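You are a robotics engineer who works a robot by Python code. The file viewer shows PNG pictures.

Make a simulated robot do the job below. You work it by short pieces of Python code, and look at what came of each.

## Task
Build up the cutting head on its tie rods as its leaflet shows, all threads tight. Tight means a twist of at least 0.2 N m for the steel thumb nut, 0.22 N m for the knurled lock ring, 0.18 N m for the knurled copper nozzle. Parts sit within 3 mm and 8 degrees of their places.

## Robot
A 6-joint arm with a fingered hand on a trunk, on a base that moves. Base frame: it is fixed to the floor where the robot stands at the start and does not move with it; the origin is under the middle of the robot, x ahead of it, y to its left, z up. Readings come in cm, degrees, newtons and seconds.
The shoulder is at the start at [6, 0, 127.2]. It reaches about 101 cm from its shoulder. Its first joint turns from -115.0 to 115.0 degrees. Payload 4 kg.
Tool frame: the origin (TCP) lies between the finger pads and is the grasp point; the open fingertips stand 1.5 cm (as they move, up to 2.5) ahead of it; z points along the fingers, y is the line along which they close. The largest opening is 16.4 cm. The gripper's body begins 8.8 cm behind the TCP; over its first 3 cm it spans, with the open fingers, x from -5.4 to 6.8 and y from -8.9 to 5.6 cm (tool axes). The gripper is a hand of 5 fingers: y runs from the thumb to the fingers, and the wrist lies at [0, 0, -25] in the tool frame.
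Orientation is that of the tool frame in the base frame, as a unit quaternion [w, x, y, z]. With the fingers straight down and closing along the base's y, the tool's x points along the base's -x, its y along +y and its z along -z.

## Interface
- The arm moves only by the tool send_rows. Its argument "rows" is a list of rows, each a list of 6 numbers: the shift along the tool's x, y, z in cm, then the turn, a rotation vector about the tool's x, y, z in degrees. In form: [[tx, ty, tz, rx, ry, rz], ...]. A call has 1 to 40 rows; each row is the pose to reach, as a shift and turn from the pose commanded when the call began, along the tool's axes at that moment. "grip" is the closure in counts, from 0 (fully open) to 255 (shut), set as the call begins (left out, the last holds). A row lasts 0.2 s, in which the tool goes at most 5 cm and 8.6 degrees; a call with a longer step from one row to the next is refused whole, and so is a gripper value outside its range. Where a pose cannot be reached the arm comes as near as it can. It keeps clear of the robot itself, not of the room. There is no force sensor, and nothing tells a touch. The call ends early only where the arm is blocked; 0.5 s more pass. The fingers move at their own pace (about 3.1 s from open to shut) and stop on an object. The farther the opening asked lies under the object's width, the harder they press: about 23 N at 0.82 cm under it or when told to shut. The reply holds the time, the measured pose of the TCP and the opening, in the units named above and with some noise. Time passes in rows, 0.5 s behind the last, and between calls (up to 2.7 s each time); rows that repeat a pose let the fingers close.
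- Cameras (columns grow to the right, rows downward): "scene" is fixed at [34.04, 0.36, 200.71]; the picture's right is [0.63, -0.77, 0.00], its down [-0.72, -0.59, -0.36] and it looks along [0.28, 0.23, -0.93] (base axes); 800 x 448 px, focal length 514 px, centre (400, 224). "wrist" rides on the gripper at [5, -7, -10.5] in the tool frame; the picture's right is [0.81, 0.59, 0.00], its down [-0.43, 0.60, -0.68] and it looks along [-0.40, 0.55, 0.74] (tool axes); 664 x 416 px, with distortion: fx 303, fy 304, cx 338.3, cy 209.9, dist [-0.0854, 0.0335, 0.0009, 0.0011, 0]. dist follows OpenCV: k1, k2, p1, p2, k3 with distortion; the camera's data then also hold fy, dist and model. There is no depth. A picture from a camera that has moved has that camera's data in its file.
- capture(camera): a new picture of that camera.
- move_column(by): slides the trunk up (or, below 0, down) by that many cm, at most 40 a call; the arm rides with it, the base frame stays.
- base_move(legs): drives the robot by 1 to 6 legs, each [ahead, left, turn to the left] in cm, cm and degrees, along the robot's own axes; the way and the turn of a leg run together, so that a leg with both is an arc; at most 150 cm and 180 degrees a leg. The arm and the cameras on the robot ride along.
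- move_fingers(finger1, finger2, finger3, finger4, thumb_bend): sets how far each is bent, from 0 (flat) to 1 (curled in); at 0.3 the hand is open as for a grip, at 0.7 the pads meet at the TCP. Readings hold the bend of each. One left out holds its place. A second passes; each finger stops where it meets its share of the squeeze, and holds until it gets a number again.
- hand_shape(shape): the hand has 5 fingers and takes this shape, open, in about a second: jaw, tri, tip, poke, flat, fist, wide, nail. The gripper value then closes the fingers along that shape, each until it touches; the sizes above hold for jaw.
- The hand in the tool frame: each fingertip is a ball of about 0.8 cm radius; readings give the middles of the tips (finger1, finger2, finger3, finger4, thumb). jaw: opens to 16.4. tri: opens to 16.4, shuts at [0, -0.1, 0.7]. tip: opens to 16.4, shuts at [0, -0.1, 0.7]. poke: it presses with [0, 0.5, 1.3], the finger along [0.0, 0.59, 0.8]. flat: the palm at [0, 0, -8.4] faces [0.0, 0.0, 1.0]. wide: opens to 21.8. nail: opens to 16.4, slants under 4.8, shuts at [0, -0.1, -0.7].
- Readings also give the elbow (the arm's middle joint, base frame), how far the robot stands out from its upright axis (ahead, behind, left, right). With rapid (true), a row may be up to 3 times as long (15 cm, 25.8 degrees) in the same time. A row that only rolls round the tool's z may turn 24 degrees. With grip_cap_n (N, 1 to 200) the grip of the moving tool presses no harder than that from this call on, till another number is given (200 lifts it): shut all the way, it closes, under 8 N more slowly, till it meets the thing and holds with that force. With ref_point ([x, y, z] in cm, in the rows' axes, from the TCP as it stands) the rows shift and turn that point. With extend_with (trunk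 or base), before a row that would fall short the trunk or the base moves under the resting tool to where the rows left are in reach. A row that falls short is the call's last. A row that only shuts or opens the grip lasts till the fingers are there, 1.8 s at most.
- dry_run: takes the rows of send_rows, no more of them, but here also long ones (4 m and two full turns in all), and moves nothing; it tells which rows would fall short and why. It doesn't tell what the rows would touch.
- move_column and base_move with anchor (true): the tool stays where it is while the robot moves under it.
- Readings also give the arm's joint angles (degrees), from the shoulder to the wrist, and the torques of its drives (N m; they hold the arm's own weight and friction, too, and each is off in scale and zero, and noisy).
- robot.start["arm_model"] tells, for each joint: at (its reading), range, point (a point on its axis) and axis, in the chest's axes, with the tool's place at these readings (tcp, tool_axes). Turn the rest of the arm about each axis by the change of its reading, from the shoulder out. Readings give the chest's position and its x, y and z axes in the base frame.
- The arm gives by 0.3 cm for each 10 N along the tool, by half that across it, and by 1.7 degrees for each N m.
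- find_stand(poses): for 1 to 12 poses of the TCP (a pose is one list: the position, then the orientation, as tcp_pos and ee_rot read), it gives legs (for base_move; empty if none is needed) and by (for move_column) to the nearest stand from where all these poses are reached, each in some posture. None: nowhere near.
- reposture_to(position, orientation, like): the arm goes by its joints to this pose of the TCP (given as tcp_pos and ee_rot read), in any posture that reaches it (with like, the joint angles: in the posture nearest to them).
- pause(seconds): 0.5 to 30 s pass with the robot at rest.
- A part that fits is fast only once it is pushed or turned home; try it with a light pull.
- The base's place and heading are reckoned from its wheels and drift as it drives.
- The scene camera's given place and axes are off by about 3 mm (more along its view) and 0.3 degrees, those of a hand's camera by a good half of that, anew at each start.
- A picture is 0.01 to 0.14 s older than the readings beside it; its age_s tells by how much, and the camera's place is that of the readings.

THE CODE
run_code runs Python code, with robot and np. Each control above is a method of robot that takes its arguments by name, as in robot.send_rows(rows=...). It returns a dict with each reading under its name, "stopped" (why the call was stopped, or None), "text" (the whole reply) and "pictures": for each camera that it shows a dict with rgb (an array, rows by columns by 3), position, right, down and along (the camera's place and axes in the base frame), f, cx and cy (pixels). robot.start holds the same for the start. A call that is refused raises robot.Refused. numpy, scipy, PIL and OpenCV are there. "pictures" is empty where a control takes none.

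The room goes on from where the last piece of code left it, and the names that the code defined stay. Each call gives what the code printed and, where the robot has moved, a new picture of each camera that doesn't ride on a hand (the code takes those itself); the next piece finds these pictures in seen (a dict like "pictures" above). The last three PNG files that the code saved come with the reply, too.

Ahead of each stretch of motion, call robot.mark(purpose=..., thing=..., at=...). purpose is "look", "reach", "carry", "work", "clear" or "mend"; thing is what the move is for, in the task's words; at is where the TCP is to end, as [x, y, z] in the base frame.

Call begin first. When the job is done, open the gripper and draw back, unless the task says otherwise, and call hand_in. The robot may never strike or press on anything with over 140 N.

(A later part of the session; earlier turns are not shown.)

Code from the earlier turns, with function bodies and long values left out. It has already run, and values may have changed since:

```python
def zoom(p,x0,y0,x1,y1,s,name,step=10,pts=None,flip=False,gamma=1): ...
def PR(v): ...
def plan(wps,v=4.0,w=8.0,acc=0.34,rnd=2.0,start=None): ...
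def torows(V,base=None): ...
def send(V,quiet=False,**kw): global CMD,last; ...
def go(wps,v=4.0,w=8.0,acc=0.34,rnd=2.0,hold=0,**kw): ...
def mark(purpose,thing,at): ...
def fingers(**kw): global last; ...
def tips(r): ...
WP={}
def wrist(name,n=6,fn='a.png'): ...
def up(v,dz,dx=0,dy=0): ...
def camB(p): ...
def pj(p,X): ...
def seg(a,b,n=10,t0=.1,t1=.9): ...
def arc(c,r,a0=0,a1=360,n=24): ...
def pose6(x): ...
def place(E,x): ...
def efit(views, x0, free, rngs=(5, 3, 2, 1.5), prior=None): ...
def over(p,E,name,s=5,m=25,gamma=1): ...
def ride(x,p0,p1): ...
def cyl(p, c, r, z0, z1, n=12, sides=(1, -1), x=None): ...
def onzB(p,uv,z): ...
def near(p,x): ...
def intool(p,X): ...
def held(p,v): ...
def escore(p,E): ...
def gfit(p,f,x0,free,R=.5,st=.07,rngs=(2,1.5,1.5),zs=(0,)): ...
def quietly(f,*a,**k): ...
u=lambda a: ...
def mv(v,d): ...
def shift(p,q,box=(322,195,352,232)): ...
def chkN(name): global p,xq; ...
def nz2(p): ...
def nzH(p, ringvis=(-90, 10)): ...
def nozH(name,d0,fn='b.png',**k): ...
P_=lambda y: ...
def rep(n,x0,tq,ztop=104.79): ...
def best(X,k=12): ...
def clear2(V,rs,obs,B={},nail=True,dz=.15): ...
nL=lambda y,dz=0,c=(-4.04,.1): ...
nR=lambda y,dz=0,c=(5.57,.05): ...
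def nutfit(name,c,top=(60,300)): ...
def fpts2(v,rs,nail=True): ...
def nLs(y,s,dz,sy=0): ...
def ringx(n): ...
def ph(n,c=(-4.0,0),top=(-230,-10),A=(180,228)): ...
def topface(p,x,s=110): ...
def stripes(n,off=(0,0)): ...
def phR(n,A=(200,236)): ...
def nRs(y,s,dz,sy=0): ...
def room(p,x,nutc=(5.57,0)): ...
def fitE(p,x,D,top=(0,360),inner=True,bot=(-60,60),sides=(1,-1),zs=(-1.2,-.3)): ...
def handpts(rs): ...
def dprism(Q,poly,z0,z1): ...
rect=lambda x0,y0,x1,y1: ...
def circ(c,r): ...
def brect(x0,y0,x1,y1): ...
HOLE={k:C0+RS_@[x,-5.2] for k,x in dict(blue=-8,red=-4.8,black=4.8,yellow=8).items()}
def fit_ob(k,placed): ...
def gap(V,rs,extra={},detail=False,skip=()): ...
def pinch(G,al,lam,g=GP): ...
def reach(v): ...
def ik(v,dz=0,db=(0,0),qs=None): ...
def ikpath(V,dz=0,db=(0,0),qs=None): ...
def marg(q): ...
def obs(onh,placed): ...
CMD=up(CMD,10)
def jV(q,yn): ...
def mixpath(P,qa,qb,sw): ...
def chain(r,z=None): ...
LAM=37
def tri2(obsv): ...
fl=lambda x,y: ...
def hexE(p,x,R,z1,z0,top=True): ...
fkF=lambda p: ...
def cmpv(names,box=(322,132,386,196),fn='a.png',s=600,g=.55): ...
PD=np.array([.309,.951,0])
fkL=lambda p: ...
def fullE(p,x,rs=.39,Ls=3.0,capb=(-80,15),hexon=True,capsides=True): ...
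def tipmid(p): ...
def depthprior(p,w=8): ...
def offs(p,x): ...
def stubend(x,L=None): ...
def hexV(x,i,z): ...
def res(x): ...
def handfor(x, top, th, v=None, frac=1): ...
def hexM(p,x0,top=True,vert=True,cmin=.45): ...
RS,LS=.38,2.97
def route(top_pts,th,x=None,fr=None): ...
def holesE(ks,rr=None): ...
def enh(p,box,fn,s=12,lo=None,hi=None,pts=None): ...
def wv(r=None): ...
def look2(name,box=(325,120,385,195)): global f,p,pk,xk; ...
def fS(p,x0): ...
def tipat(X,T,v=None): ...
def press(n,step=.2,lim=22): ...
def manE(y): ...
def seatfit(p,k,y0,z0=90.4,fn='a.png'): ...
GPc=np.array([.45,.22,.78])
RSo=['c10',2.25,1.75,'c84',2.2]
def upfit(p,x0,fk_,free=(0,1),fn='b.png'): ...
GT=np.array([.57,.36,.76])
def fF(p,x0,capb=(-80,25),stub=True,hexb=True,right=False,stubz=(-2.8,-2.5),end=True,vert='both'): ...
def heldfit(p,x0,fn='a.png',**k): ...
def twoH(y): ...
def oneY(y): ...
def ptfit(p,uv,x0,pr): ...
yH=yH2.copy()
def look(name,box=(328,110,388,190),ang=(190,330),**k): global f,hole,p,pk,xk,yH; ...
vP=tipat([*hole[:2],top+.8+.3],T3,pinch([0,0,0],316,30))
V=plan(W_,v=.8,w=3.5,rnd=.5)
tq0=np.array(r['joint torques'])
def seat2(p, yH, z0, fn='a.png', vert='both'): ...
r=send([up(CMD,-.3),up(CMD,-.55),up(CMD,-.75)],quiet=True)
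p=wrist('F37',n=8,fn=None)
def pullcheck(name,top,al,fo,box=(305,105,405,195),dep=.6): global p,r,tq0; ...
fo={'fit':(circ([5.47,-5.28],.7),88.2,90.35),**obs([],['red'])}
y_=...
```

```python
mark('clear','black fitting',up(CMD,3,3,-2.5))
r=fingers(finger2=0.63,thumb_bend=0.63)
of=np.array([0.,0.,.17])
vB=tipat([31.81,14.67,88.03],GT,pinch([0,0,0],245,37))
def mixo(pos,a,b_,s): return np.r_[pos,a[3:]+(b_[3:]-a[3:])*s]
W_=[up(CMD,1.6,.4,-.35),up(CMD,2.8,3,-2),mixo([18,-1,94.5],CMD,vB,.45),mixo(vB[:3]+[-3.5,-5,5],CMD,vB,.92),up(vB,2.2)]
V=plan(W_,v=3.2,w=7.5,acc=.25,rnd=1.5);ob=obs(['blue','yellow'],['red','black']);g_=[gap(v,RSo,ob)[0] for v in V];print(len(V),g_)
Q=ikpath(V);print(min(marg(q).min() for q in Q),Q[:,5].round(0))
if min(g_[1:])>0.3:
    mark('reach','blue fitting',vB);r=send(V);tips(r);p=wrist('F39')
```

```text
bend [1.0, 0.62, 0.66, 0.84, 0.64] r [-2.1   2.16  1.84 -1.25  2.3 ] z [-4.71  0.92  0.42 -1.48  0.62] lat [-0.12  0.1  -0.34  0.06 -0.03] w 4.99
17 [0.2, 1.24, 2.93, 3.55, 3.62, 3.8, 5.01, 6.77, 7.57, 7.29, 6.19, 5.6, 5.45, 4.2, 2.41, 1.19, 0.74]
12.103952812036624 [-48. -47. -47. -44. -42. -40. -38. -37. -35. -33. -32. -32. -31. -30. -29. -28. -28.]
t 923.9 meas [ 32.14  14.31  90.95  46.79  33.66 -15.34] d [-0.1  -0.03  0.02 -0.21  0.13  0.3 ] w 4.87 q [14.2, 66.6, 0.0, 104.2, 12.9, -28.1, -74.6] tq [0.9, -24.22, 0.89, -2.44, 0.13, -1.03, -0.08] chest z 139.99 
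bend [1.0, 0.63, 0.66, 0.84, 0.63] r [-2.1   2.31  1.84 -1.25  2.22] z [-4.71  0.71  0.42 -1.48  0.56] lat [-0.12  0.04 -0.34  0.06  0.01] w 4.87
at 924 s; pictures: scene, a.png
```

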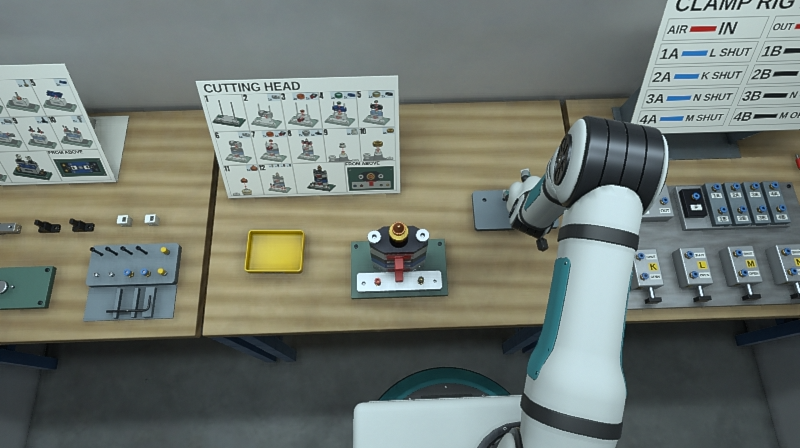

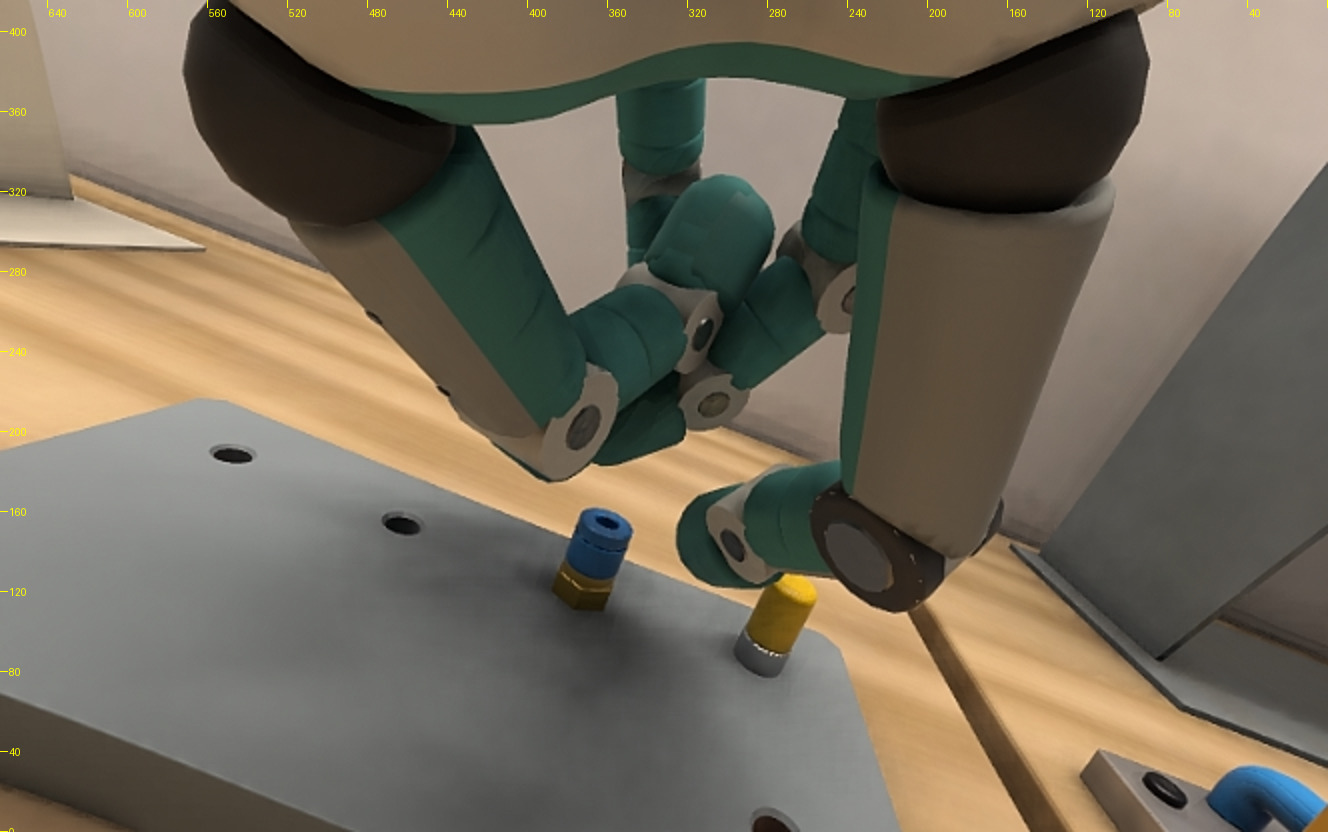

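```python
p=WP['F39'];xk=upfit(p,[31.81,14.67,88.61],fkF,fn=None)
OF=np.array([held(WP[n],GT)[:3]-(PR(WP[n]['cmd'])[0]+PR(WP[n]['cmd'])[1]@GT) for n in ['F2','F3','F6','F11','F24','F25','F27','F39']]);print(OF.round(2));of=OF.mean(0)
vB=tipat([(xk[0]+31.81)/2,(xk[1]+14.68)/2,88.61-.64],GT);print((vB-CMD).round(2));dp=PR(CMD)[1]@PD
r=go([up(mv(vB,.25*dp),1.2),up(mv(vB,.15*dp),.4),vB],v=.8,rnd=.4);tips(r);tq0=np.array(r['joint torques'])
p=wrist('F40',n=6,fn=None);xk=upfit(p,xk,fkL);print(intool(p,xk[:3]-[0,0,.58]).round(2))
```

```text
fit [31.89 14.79 88.61  0.    0.    0.  ] med 0.1 in 1.0 sd [0.   0.01]
[[ 0.16 -0.03  0.16]
 [ 0.17 -0.17  0.2 ]
 [ 0.09 -0.08  0.31]
 [ 0.04 -0.12  0.27]
 [ 0.02 -0.09  0.15]
 [-0.03 -0.15  0.2 ]
 [-0.03 -0.08  0.23]
 [ 0.16  0.01  0.17]]
[-0.03  0.15 -2.3   0.    0.    0.  ]
t 925.1 meas [ 32.16  14.44  88.57  46.91  33.76 -15.38] d [-0.04 -0.06 -0.05 -0.09  0.23  0.26] w 4.87 q [14.0, 70.3, 0.0, 101.2, 12.8, -29.0, -74.3] tq [1.42, -25.0, 0.65, -2.57, -0.03, -1.04, 0.0] chest z 139.99 
bend [1.0, 0.63, 0.66, 0.84, 0.63] r [-2.1   2.31  1.84 -1.25  2.22] z [-4.71  0.71  0.42 -1.48  0.56] lat [-0.12  0.04 -0.34  0.06  0.01] w 4.87
fit [31.71 14.59 88.61  0.    0.    0.  ] med 0.12 in 1.0 sd [0.   0.01]
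[0.48 0.32 0.64]
at 925 s; pictures: scene, b.png
```

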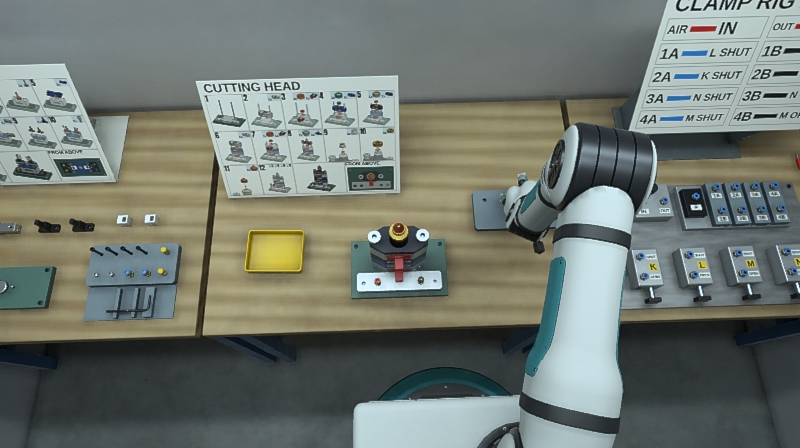

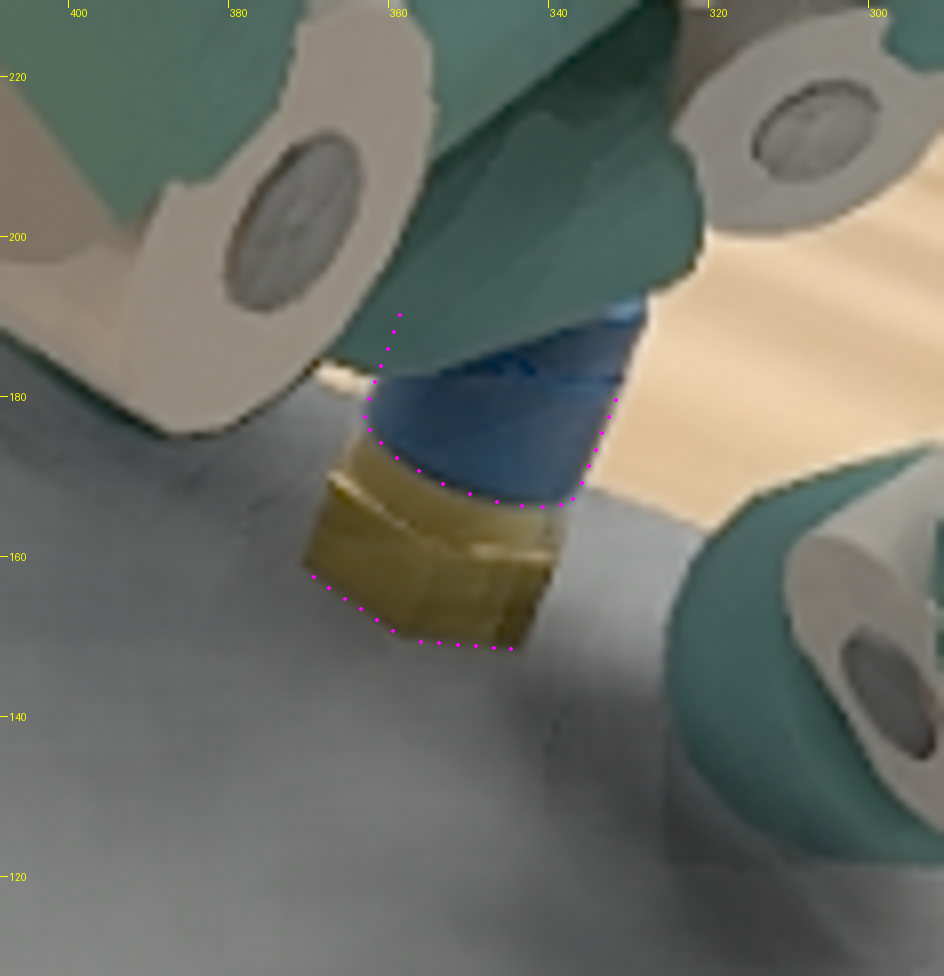

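```python
def pickup(k,name,al,f2=.69,th=.685,lo=2.3,hi=3.1,dz=2.4):
    global r,p
    r=fingers(finger2=f2,thumb_bend=th)
    T=np.array(r['fingertips']);dd=np.linalg.norm(T[1]-T[4]);print('tip distance',dd.round(2))
    p=wrist(name+'a',n=2,fn=None)
    if lo<dd<hi:
        mark('carry',k+' fitting',pinch([*HOLE[k],89.75],al,LAM))
        V=plan([up(CMD,dz)],v=.8,acc=.25);r=send(np.r_[[CMD,CMD],V]);tips(r)
        p=wrist(name+'b',n=8,fn=None);cmpv([name+'a',name+'b'],box=(320,115,390,200),s=520,fn='b.png')
pickup('blue','F41',230)
p=WP['F41b'];xk=heldfit(p,xk,vert=True);pk=p
```

```text
bend [1.0, 0.65, 0.66, 0.84, 0.7] r [-2.1   1.7   1.84 -1.25  1.2 ] z [-4.71  0.69  0.42 -1.48  0.67] lat [-0.12  0.01 -0.34  0.06  0.06] w 4.53
tip distance 2.78
t 928.5 meas [ 32.15  14.4   91.02  46.91  33.76 -15.38] d [-0.05 -0.1  -0.   -0.09  0.23  0.26] w 4.2 q [14.1, 66.5, 0.0, 104.1, 13.1, -28.1, -74.7] tq [1.43, -24.76, 0.72, -2.48, -0.07, -1.04, 0.01] chest z 139.99 
bend [1.0, 0.64, 0.66, 0.84, 0.7] r [-2.1   1.69  1.84 -1.25  0.9 ] z [-4.71  0.97  0.42 -1.48  0.38] lat [-0.12 -0.03 -0.34  0.06  0.04] w 4.2
fit [ 31.66  14.64  91.    17.43  -3.19 -13.29] med 0.12 in 1.0 sd [0.01 0.01 0.01 2.59 0.36 0.29]
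fit [ 31.66  14.64  91.    17.9   -3.2  -13.29] med 0.12 in 1.0 sd [0.01 0.01 0.01 2.49 0.36 0.29]
offs [ 0.06 -0.   -0.67] tool [0.55 0.42 0.6 ]
at 928 s; pictures: scene, b.png, a.png
```

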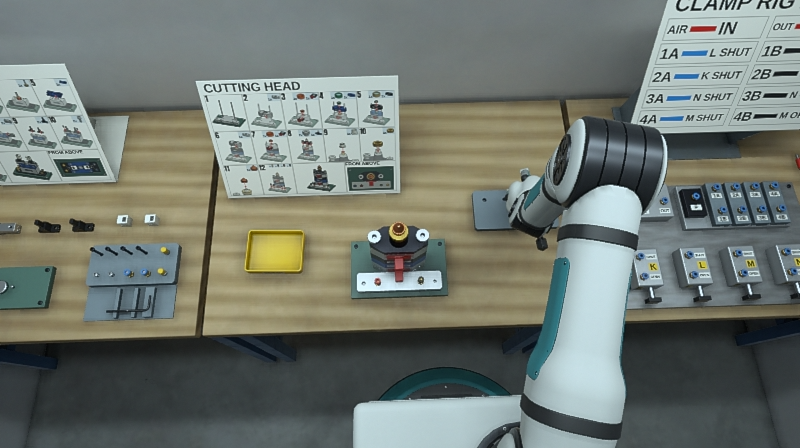

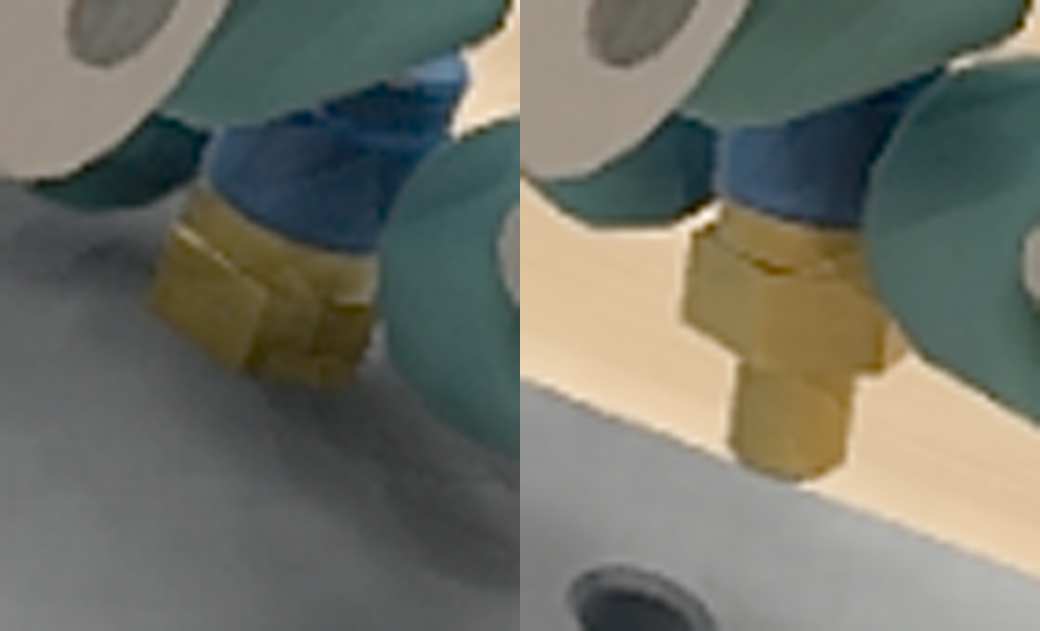

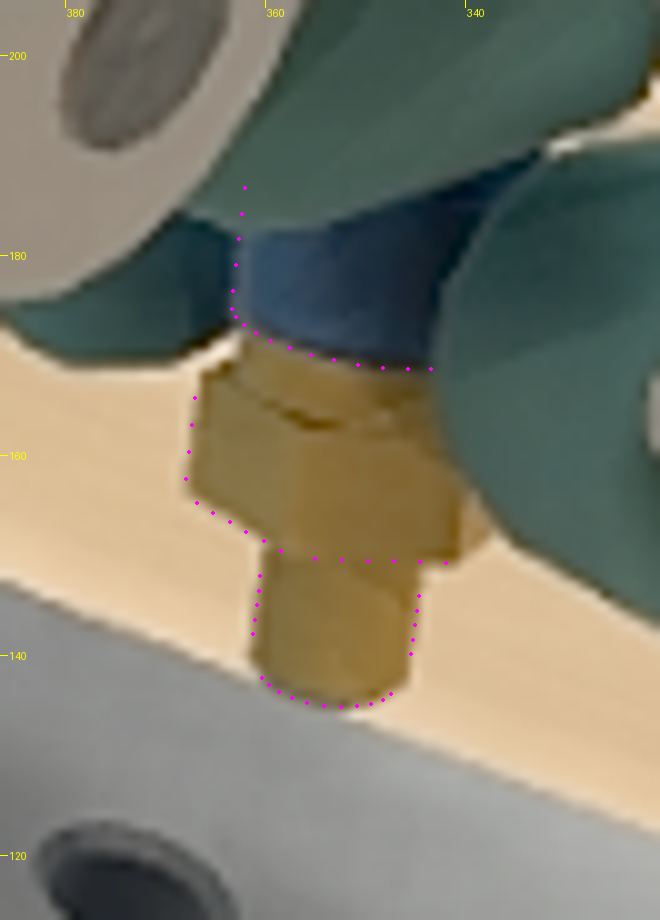

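```python
ob=obs(['yellow'],['red','black']);RSg=['c10',1.69,1.84,'c84',.9]
for th in range(-45,11,5): print(th,[gap(handfor(xk,[*HOLE['blue'],z],th),rs,ob,detail=1.1) for z,rs in ((90.6,RSo),(90.6,RSg),(91.8,RSg))])
```

```text
-45 [{'man': (0.0, 4), 'redP': (0.41, 2)}, {'man': (0.44, 4), 'redP': (0.43, 2)}, {'redP': (1.06, 4)}]
-40 [{'man': (-0.02, 4), 'redP': (0.53, 2)}, {'man': (0.44, 4), 'redP': (0.55, 2)}, {'redP': (0.96, 4)}]
-35 [{'man': (-0.04, 4), 'redP': (0.66, 2)}, {'man': (0.44, 4), 'redP': (0.68, 2)}, {'redP': (0.86, 4)}]
-30 [{'man': (-0.06, 4), 'redP': (0.79, 2)}, {'man': (0.44, 4), 'redP': (0.7, 4)}, {'redP': (0.77, 4)}]
-25 [{'man': (-0.06, 4), 'redP': (0.81, 4)}, {'man': (0.44, 4), 'redP': (0.61, 4)}, {'redP': (0.68, 4)}]
-20 [{'man': (-0.06, 4), 'redP': (0.6, 4)}, {'man': (0.44, 4), 'redP': (0.52, 4)}, {'redP': (0.6, 4)}]
-15 [{'man': (-0.06, 4), 'redP': (0.39, 4)}, {'man': (0.44, 4), 'redP': (0.45, 4)}, {'redP': (0.53, 4)}]
-10 [{'man': (-0.06, 4), 'redP': (0.19, 4)}, {'man': (0.44, 4), 'redP': (0.37, 4)}, {'redP': (0.46, 4)}]
-5 [{'man': (-0.06, 4), 'redP': (-0.01, 4)}, {'man': (0.44, 4), 'redP': (0.26, 4)}, {'redP': (0.4, 4)}]
0 [{'man': (-0.06, 4), 'redP': (-0.21, 4)}, {'man': (0.44, 4), 'redP': (0.15, 4)}, {'redP': (0.33, 4)}]
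5 [{'man': (-0.06, 4), 'redP': (-0.41, 4)}, {'man': (0.44, 4), 'redP': (0.01, 4)}, {'redP': (0.25, 4)}]
10 [{'man': (-0.06, 4), 'redP': (-0.6, 4)}, {'man': (0.44, 4), 'redP': (-0.15, 4)}, {'redP': (0.18, 4)}]
at 928 s; pictures: none, as the robot has not moved
```

```python
hI=HOLE['blue']+[.07,.2]
W_=route([[27,8,93.5],[13,-8.5,94.3],[2,-11,94.3],[hI[0]-.3,-9.3,93.8],[hI[0]-.6,hI[1]-.7,92.4]],-32,fr=[.05,.3,.65,.95,1])
V=plan(W_,v=2.9,w=7,acc=.25,rnd=2.5);g_=[gap(v,RSg,ob)[0] for v in V];print(len(V),g_)
Q=ikpath(V);print(min(marg(q).min() for q in Q),Q[:,5].round(0),Q[:,4].round(0))
t_=robot.dry_run(rows=torows(V))['text'];print(t_[:200])
if min(g_)>.6 and t_.startswith('every'):
    r=send(V);tips(r);p=wrist('F42',n=10)
```

```text
22 [2.69, 3.48, 4.14, 4.89, 5.35, 5.89, 6.85, 7.1, 5.86, 5.07, 5.43, 4.76, 4.26, 3.31, 3.13, 2.1, 1.84, 2.81, 3.45, 2.75, 2.02, 1.65]
5.894902989828012 [-28. -30. -32. -34. -37. -41. -44. -48. -51. -54. -56. -57. -55. -50. -46. -42. -39. -37. -36. -37. -37. -37.] [13. 11.  9.  6.  6.  7.  9. 11. 13. 15. 18. 23. 31. 39. 49. 59. 69. 80. 90. 95. 96. 96.]
every row is in reach
fingertips at the last pose, as now bent (base frame): [[49.4, 23.1, 97.4], [51.2, 25.7, 91.7], [52.3, 24.2, 93.2], [49.1, 25.0, 93.2], [50.4, 23.3, 91.7]]
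t 933.4 meas [ -7.58  -6.06  92.42  10.62  28.71 -22.43] d [-0.13  0.02  0.13  0.09  0.18  0.27] w 4.11 q [-52.2, 62.6, 0.0, 113.3, 95.4, -36.5, -55.3] tq [1.05, -22.15, 0.74, -1.57, -0.13, -0.96, 0.01] chest z 139.92 
bend [1.0, 0.64, 0.66, 0.84, 0.7] r [-2.1   1.69  1.84 -1.25  0.84] z [-4.71  0.97  0.42 -1.48  0.41] lat [-0.12 -0.03 -0.34  0.06 -0.04] w 4.11
at 933 s; pictures: scene, a.png
```

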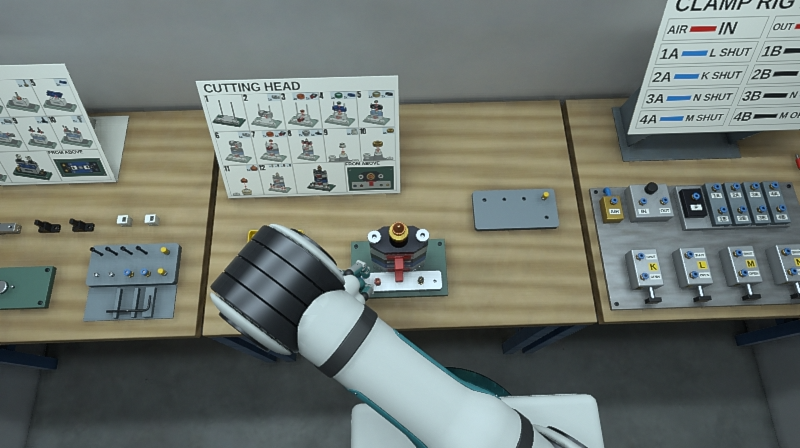

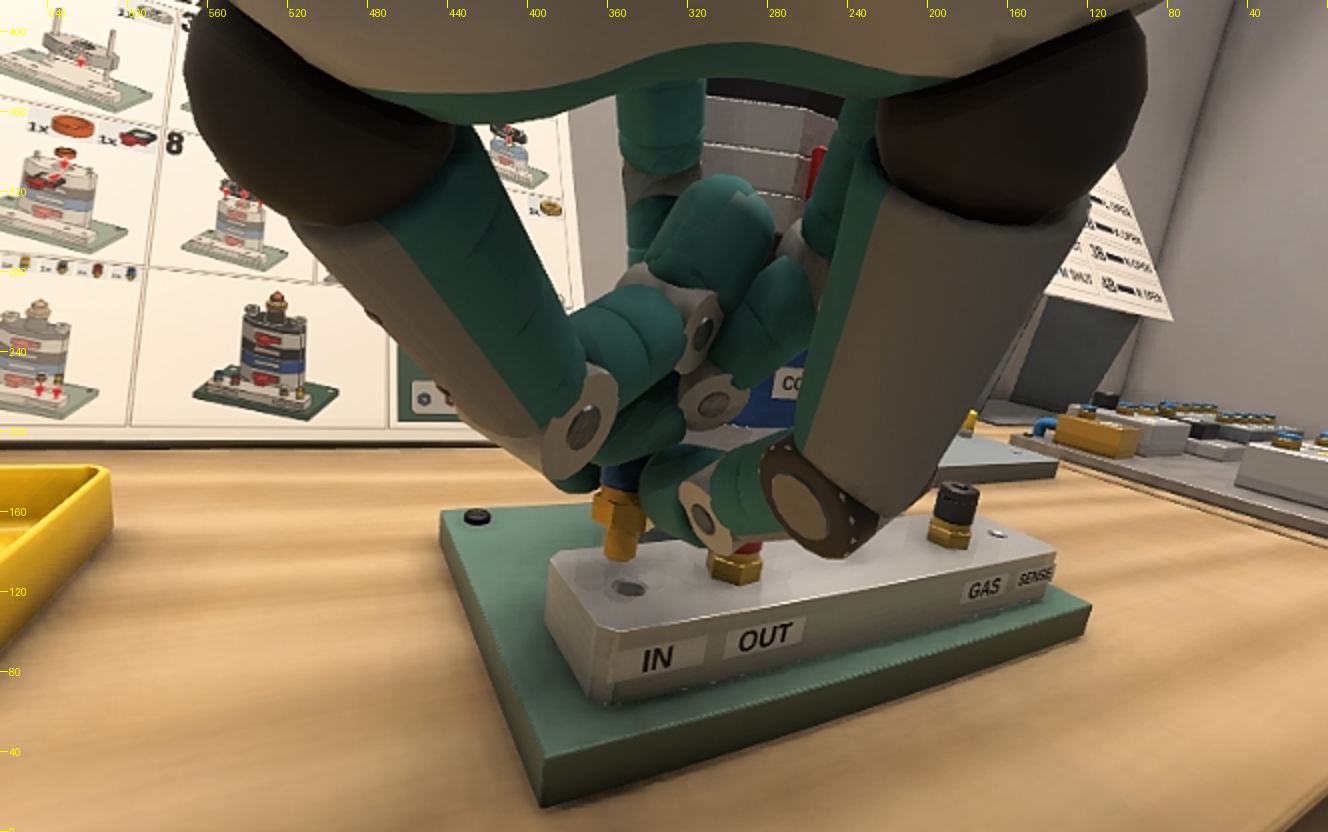

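```python
xk=ride(xk,pk,p);pk=p;f=fF(p,xk,vert=True);xk=efit([(p,f)],xk,range(6),rngs=(2,1.5,1.2),prior=depthprior(p,30));print(offs(p,xk),stubend(xk).round(2))
def manB(y,ang=(0,360),n=24):
    a=np.r_[u(y[3]),0];nn=np.r_[u(y[3]+90),0];o=y[:3]
    E=[arc(o,.47,*ang,n),arc(o+16*a,.38,0,360,12),seg(o-1.2*a+y[4]*nn,o+17*a+y[4]*nn,30,0,1),seg(o+y[5]*a-1.2*nn,o+y[5]*a+1.0*nn,10,0,1)]
    return np.concatenate(E)
h0=onzB(p,fl(628,588),88.27);print(h0.round(2),onzB(p,fl(997,533),88.27).round(2),onzB(p,fl(578,592),88.27).round(2),onzB(p,fl(740,609),88.27).round(2))
y0=np.r_[h0,-.55,-1.85,onzB(p,fl(578,592),88.27)[0]-h0[0]]
yB=quietly(gfit,p,manB,y0,range(6),R=.15,st=.05,zs=(-.1,0,.1),rngs=(2,1.5,1.2));over(p,np.r_[manB(yB),f(xk)],'a.png',s=6,m=12,gamma=.8)
enh(p,(330,108,370,140),'b.png',s=22,lo=1,hi=99.9,pts=pj(p,manB(yB)[:24,:3]))
```

```text
fit [ -8.03  -5.55  92.5  -10.89  -1.96   0.79] med 0.16 in 1.0 sd [0.01 0.01 0.01 2.44 0.39 0.3 ]
[ 0.02 -0.01 -0.7 ] [-8.07 -5.65 89.54]
[-7.39 -5.06 88.27] [ 8.99 -5.08 88.27] [-8.73 -4.93 88.27] [-5.05 -6.77 88.27]
fit [-7.33 -5.02 88.27 -0.48 -1.87 -1.28] med 0.09 in 0.93 sd [0.02 0.03 0.02 0.05 0.01 0.02]
at 933 s; pictures: a.png, b.png
```

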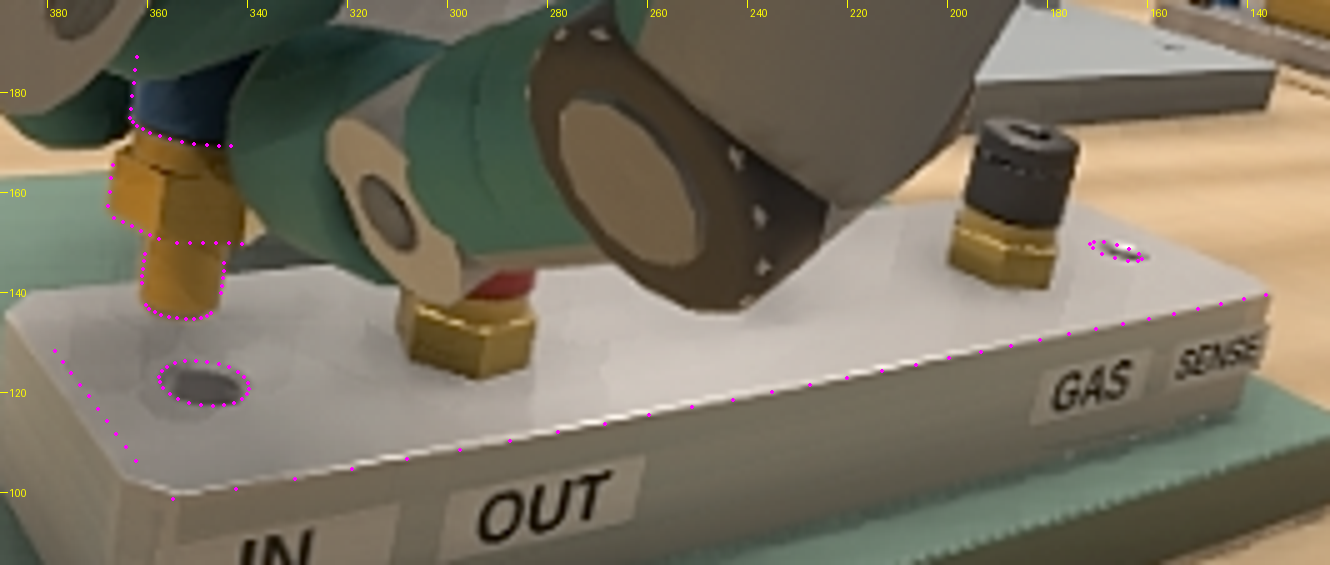

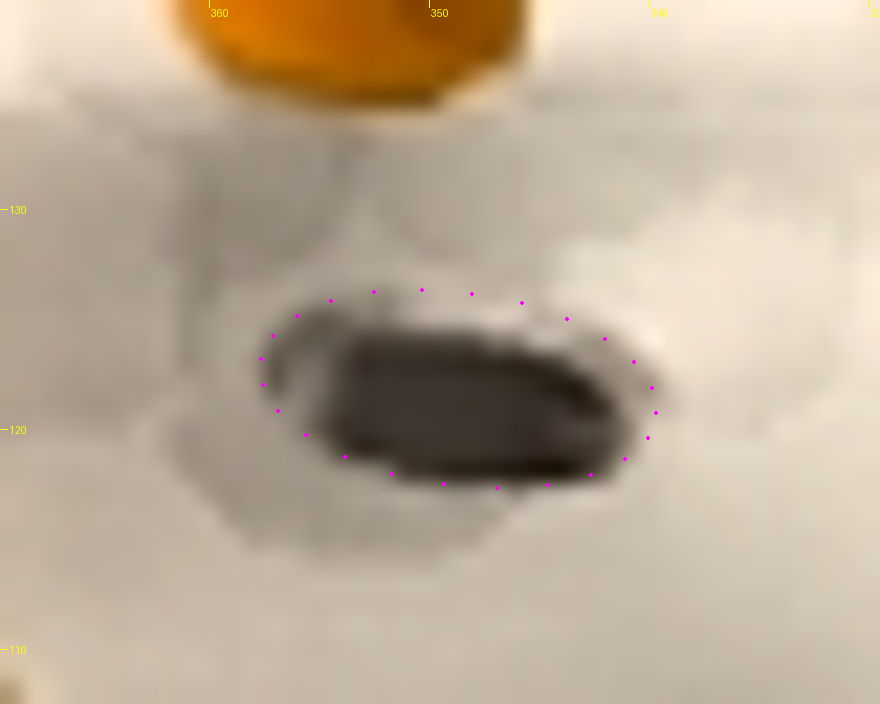

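```python
def redhex(y,yaw):
    return np.r_[y[:3]+np.r_[3.2*u(y[3]),2.09],yaw,0,0]
yr=max(range(0,60,2),key=lambda a:escore(p,hexE(p,redhex(yB,a),.8,-1.5,-2.07)));gR=hexM(p,redhex(yB,yr),vert='both')(.8,-1.5,-2.07)
xr=efit([(p,lambda x:place(gR,x))],redhex(yB,yr),[0,1,3],rngs=(2,1.5,1.2));dR=xr[:3]-yB[:3];print(dR.round(2))
def manB2(y,ang=(200,310)):
    a=np.r_[u(y[3]),0];nn=np.r_[u(y[3]+90),0];o=y[:3]
    return np.r_[arc(o,.47,*ang,8),seg(o-1.2*a+y[4]*nn,o+6*a+y[4]*nn,16,0,1),seg(o-2.0*a-1.2*nn,o-2.0*a+1.0*nn,0,0,1),place(gR[:12],np.r_[o+dR,xr[3],0,0])]
hole=yB[:3].copy()
v1=handfor(xk,hole+[0,0,LS+.25],0);print((v1-CMD).round(2),gap(v1,RSg,ob,detail=1.2))
r=go([v1+np.r_[(CMD-v1)[:2]*.15,.4,0,0,0],v1],v=.7,rnd=.4);tq0=np.array(r['joint torques'])
def lookB(name,box=(325,110,385,190),**k):
    global p,pk,xk,f,yB,hole
    p=wrist(name,n=10,fn=None);xk=ride(xk,pk,p);pk=p
    xk=quietly(gfit,p,fF(p,xk,**k),xk,[0,1,2],R=.06,st=.06,zs=(-.1,0,.1,.2,.3,.4));f=fF(p,xk,**k);xk=efit([(p,f)],xk,range(6),rngs=(2,1.5,1.2),prior=depthprior(p,30))
    yB=quietly(gfit,p,manB2,yB,[0,1],R=.35,st=.05,rngs=(1.5,1.2,1));hole=yB[:3].copy()
    print('offs',offs(p,xk),'stub end',stubend(xk).round(2),'hole',hole.round(2))
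    zoom(p,*box,12,'a.png',step=10,flip=True,gamma=.75,pts=pj(p,np.r_[f(xk),arc(hole,.47,0,360,20)][:,:3]));over(p,manB2(yB),'b.png',s=6,m=10)
lookB('F43',vert=True)
```

```text
fit [-4.08 -5.06 90.36  8.48  0.    0.  ] med 0.03 in 1.0 sd [0.01 0.01 1.61]
[ 3.25 -0.03  2.09]
[ 0.71  0.53 -1.02 -0.2   1.91 -0.86] {'redP': (0.54, 4)}
t 934.7 meas [ -6.97  -5.62  91.31  10.39  30.73 -23.27] d [-0.23 -0.08  0.04  0.05  0.3   0.3 ] w 4.19 q [-52.1, 65.1, 0.0, 112.1, 92.5, -38.4, -51.9] tq [1.16, -22.77, 0.87, -0.94, -0.06, -0.95, -0.03] chest z 139.92 
fit [ -6.96  -4.43  91.27 -10.94   0.06  -0.04] med 0.27 in 0.85 sd [0.03 0.07 0.03]
fit [ -7.26  -5.04  91.49 -13.4    4.25  -1.81] med 0.12 in 1.0 sd [0.01 0.01 0.01 2.44 0.34 0.36]
fit [-7.16 -4.85 88.27 -0.48 -1.87 -1.28] med 0.1 in 0.97 sd [0.02 0.01]
offs [ 0.04 -0.02 -0.72] stub end [-7.16 -4.82 88.53] hole [-7.16 -4.85 88.27]
at 935 s; pictures: scene, a.png, b.png
```

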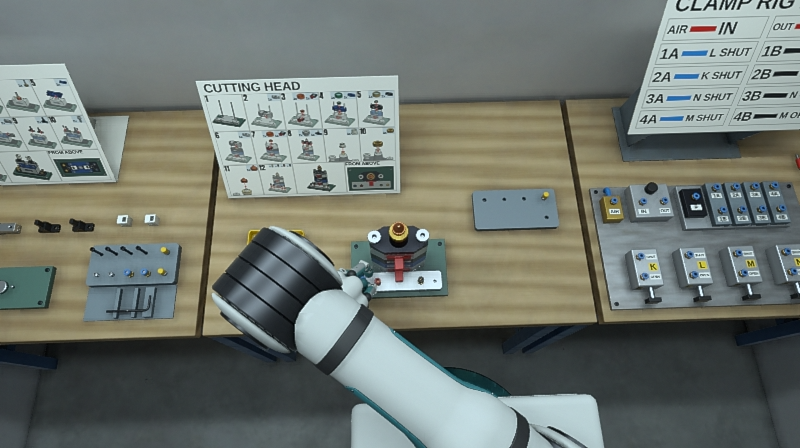

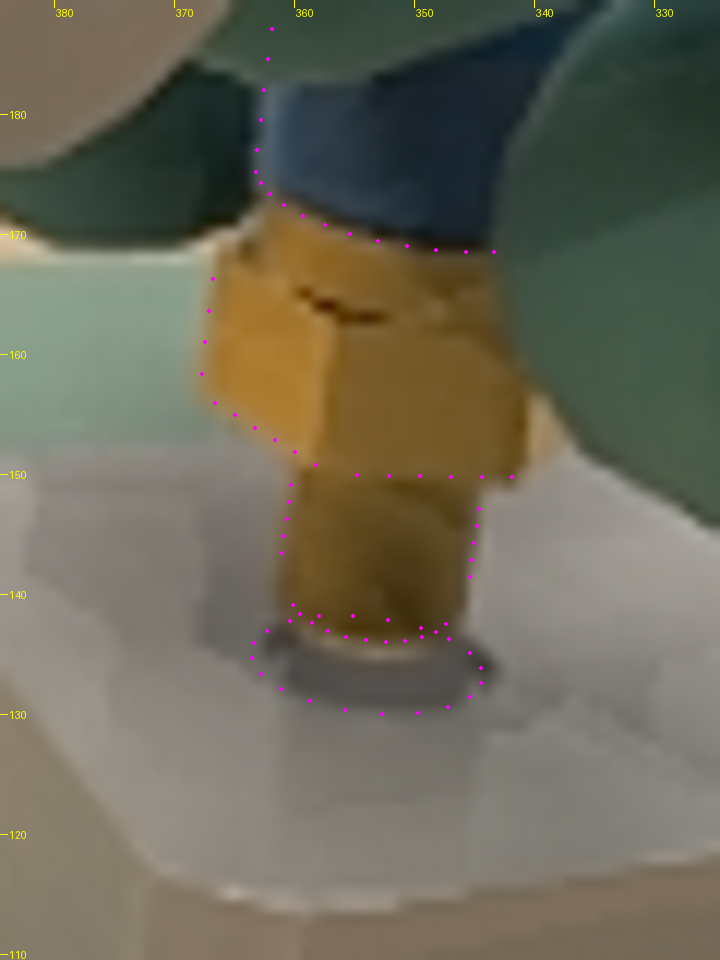

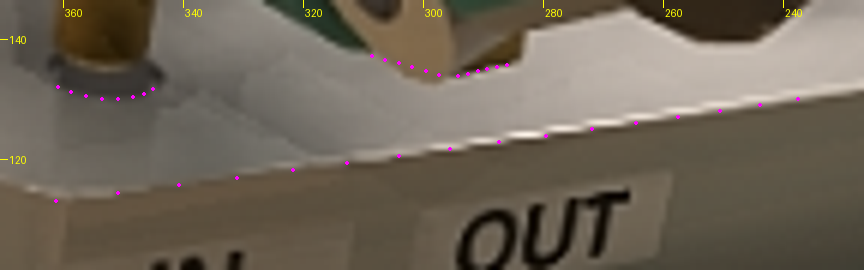

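```python
print(shift(WP['F42'],p,(344,134,368,172)),shift(WP['F41b'],p,(344,134,368,172)))
def joint(names,x,**k):
    p0=WP[names[-1]];vs=[]
    for n in names:
        q=WP[n];ff=fF(q,ride(x,p0,q),**k);vs.append((q,(lambda q,ff:(lambda z:ff(ride(z,p0,q))))(q,ff)))
    return efit(vs,x,range(6),rngs=(1.5,1.2),prior=depthprior(p0,60))
for ns in (['F41b','F42','F43'],['F42','F43']):
    xj=joint(ns,xk,vert=True);print(stubend(xj).round(2))
def manB2(y,ang=(150,350)):
    a=np.r_[u(y[3]),0];nn=np.r_[u(y[3]+90),0];o=y[:3]
    return np.r_[arc(o,.47,*ang,16),seg(o-1.2*a+y[4]*nn,o+6*a+y[4]*nn,12,0,1)]
yB=efit([(p,manB2)],yB+[.04,0,0,0,0,0],[0,1],rngs=(1.5,1.2,1));hole=yB[:3].copy()
enh(p,(338,124,370,150),'b.png',s=26,lo=1,hi=99.9,pts=pj(p,np.r_[arc(hole,.47,0,360,20),place(arc([0,0,-LS],.33,0,360,16),xj)][:,:3]))
```

```text
(array([0.2, 0. ]), 0.71) (array([-3.8,  8. ]), 0.57)
fit [ -7.25  -5.01  91.48 -13.58   1.56  -0.55] med 0.23 in 0.94 sd [0.01 0.01 0.   1.52 0.27 0.21]
[-7.22 -4.93 88.51]
fit [ -7.26  -5.02  91.49 -13.76   2.92  -1.44] med 0.23 in 0.94 sd [0.01 0.01 0.   1.79 0.39 0.31]
[-7.18 -4.87 88.53]
fit [-7.11 -4.85 88.27 -0.48 -1.87 -1.28] med 0.13 in 1.0 sd [0.01 0.01]
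at 935 s; pictures: b.png
```

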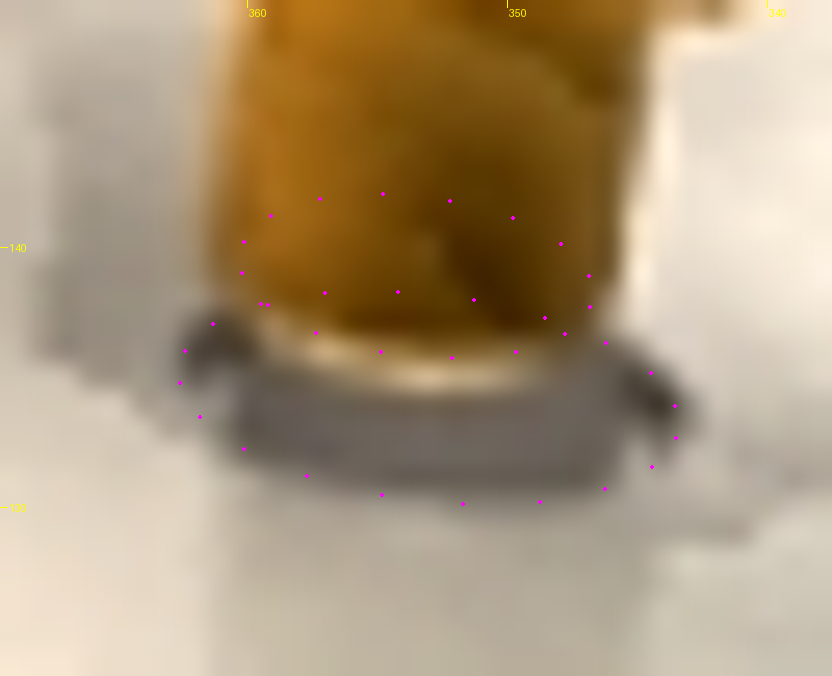

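```python
xk=xj.copy();mark('work','blue fitting',up(CMD,-1.1,.1))
v1=up(CMD,-.12,.09,.04);r=send([v1,up(v1,-.18),up(v1,-.36)]);tips(r);print('F bench',wv())
lookB('F44',vert=True,end=False,stubz=(-2.6,-2.4))
```

```text
t 935.7 meas [ -6.82  -5.53  91.05  10.39  30.73 -23.27] d [-0.17 -0.02  0.26  0.05  0.3   0.3 ] w 4.07 q [-52.0, 65.6, 0.0, 111.8, 92.2, -38.4, -51.6] tq [1.22, -21.33, 0.77, -1.08, -0.04, -0.5, -0.02] chest z 139.93 
bend [1.0, 0.64, 0.66, 0.84, 0.7] r [-2.1   1.66  1.84 -1.25  0.79] z [-4.71  0.96  0.42 -1.48  0.3 ] lat [-0.12 -0.1  -0.34  0.06 -0.04] w 4.07
F bench [-0.   0.4 -3.3]
fit [ -7.11  -4.84  91.25 -13.66   2.93  -1.41] med 0.13 in 0.88 sd [0.04 0.08 0.03]
fit [ -7.28  -5.06  91.34 -21.6    4.57  -3.76] med 0.16 in 0.95 sd [0.01 0.01 0.01 2.25 0.72 0.49]
fit [-7.15 -5.04 88.27 -0.48 -1.87 -1.28] med 0.17 in 1.0 sd [0.01 0.01]
offs [ 0.09 -0.05 -0.84] stub end [-7.09 -4.83 88.39] hole [-7.15 -5.04 88.27]
at 936 s; pictures: scene, a.png, b.png
```

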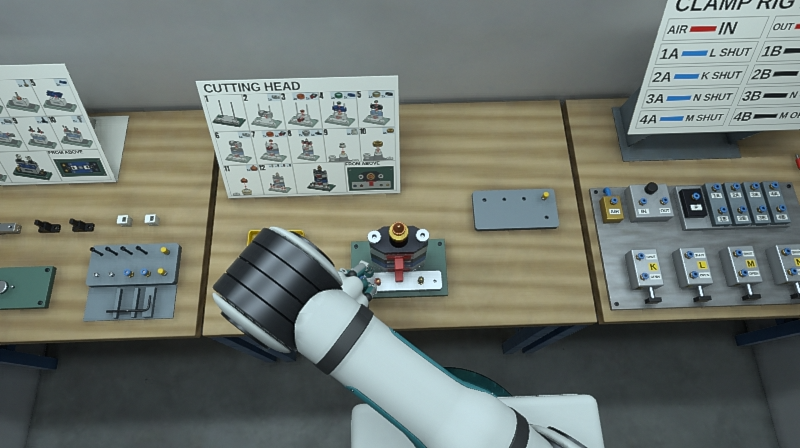

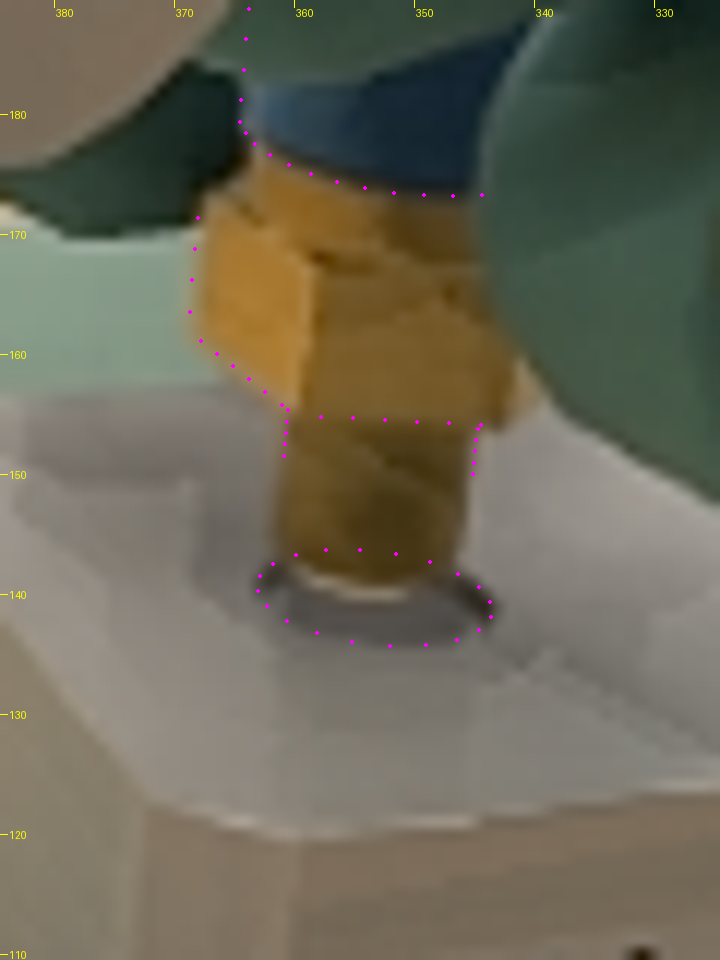

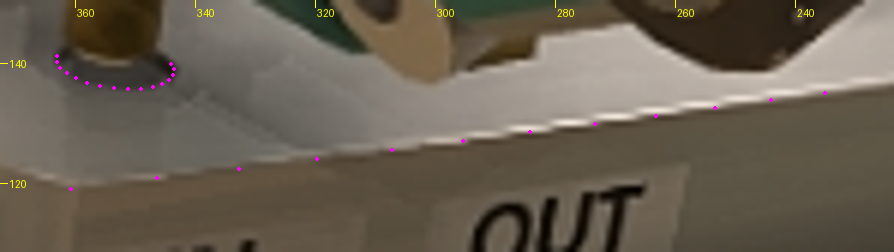

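```python
f=fF(p,xk,vert=True);xc=xk.copy();ray=(xk[:3]-camB(p)[0]);ray/=np.linalg.norm(ray);xc[:3]+=ray*.25
xc=efit([(p,f)],xc,range(6),rngs=(1.5,1.2,1.2),prior=lambda x:np.array([30*(stubend(x)[2]-88.28)]));print(offs(p,xc),stubend(xc).round(2),hole.round(2),onzB(p,(353.5,141),88.27).round(2))
over(p,np.r_[f(xc),arc(hole,.47)],'a.png',s=14,m=14,gamma=.65)
```

```text
fit [ -7.15  -4.76  91.24 -15.52   3.7   -3.52] med 0.16 in 0.98 sd [0.02 0.03 0.01 3.07 0.38 0.3 ]
[-0.04 -0.33 -0.72] [-6.96 -4.57 88.28] [-7.15 -5.04 88.27] [-7.1  -4.9  88.27]
at 936 s; pictures: a.png
```

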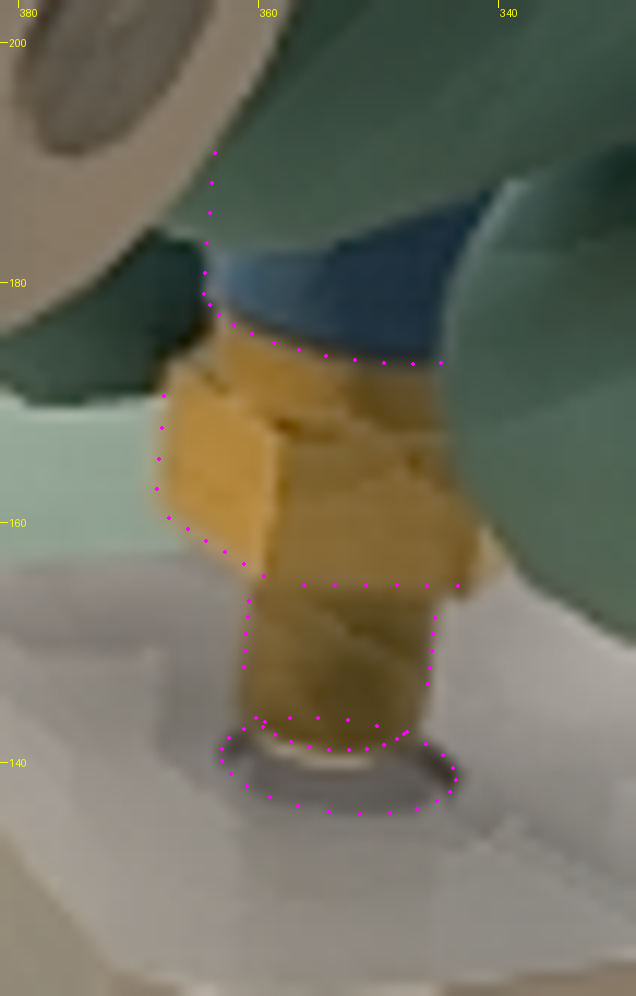

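```python
BIAS=.32
def depthprior(p,w=8):
    M=tipmid(p);C=camB(p)[0];d=M-C;d[2]=0;d/=np.linalg.norm(d);bb=BIAS
    def f(x):
        t,R=pose6(x);ax=R[:,2];q=t+ax*((M-t)@ax);return np.array([w*((q-M)@d-bb)])
    return f
xk=xc.copy();pk=p
v1=handfor(xk,hole+[0,0,LS+.2],0);print((v1-CMD).round(2),gap(v1,RSg,ob,detail=1.2),gap(up(v1,-.8),RSo,ob,detail=1.2))
r=send([up(CMD,.28),up((CMD+v1)/2,.2),v1]);tips(r);tq0=np.array(r['joint torques'])
lookB('F45',vert=True)
```

```text
[-0.03 -0.3   0.22 -0.18 -3.74  3.46] {'man': (0.95, 4), 'redP': (0.65, 4)} {'man': (-0.22, 4), 'redP': (0.3, 2)}
t 936.7 meas [ -6.8   -5.72  91.12  10.18  26.91 -20.07] d [-0.12  0.09  0.11  0.02  0.22  0.04] w 4.23 q [-49.7, 63.3, 0.0, 113.8, 90.3, -33.4, -51.9] tq [1.51, -22.76, 0.68, -1.27, 0.05, -0.87, -0.06] chest z 139.92 
bend [1.0, 0.65, 0.66, 0.84, 0.7] r [-2.1   1.53  1.84 -1.25  1.08] z [-4.71  1.03  0.42 -1.48  0.38] lat [-0.12 -0.04 -0.34  0.06 -0.03] w 4.23
fit [ -7.08  -5.43  91.44 -15.51  -0.03  -0.17] med 0.21 in 0.98 sd [0.03 0.05 0.03]
fit [ -7.01  -5.31  91.38 -25.15  -0.45   0.35] med 0.14 in 0.98 sd [0.01 0.01 0.01 2.47 0.36 0.34]
fit [-6.89 -4.95 88.27 -0.48 -1.87 -1.28] med 0.2 in 0.93 sd [0.02 0.01]
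offs [-0.09 -0.32 -0.82] stub end [-7.03 -5.34 88.41] hole [-6.89 -4.95 88.27]
at 937 s; pictures: scene, a.png, b.png
```

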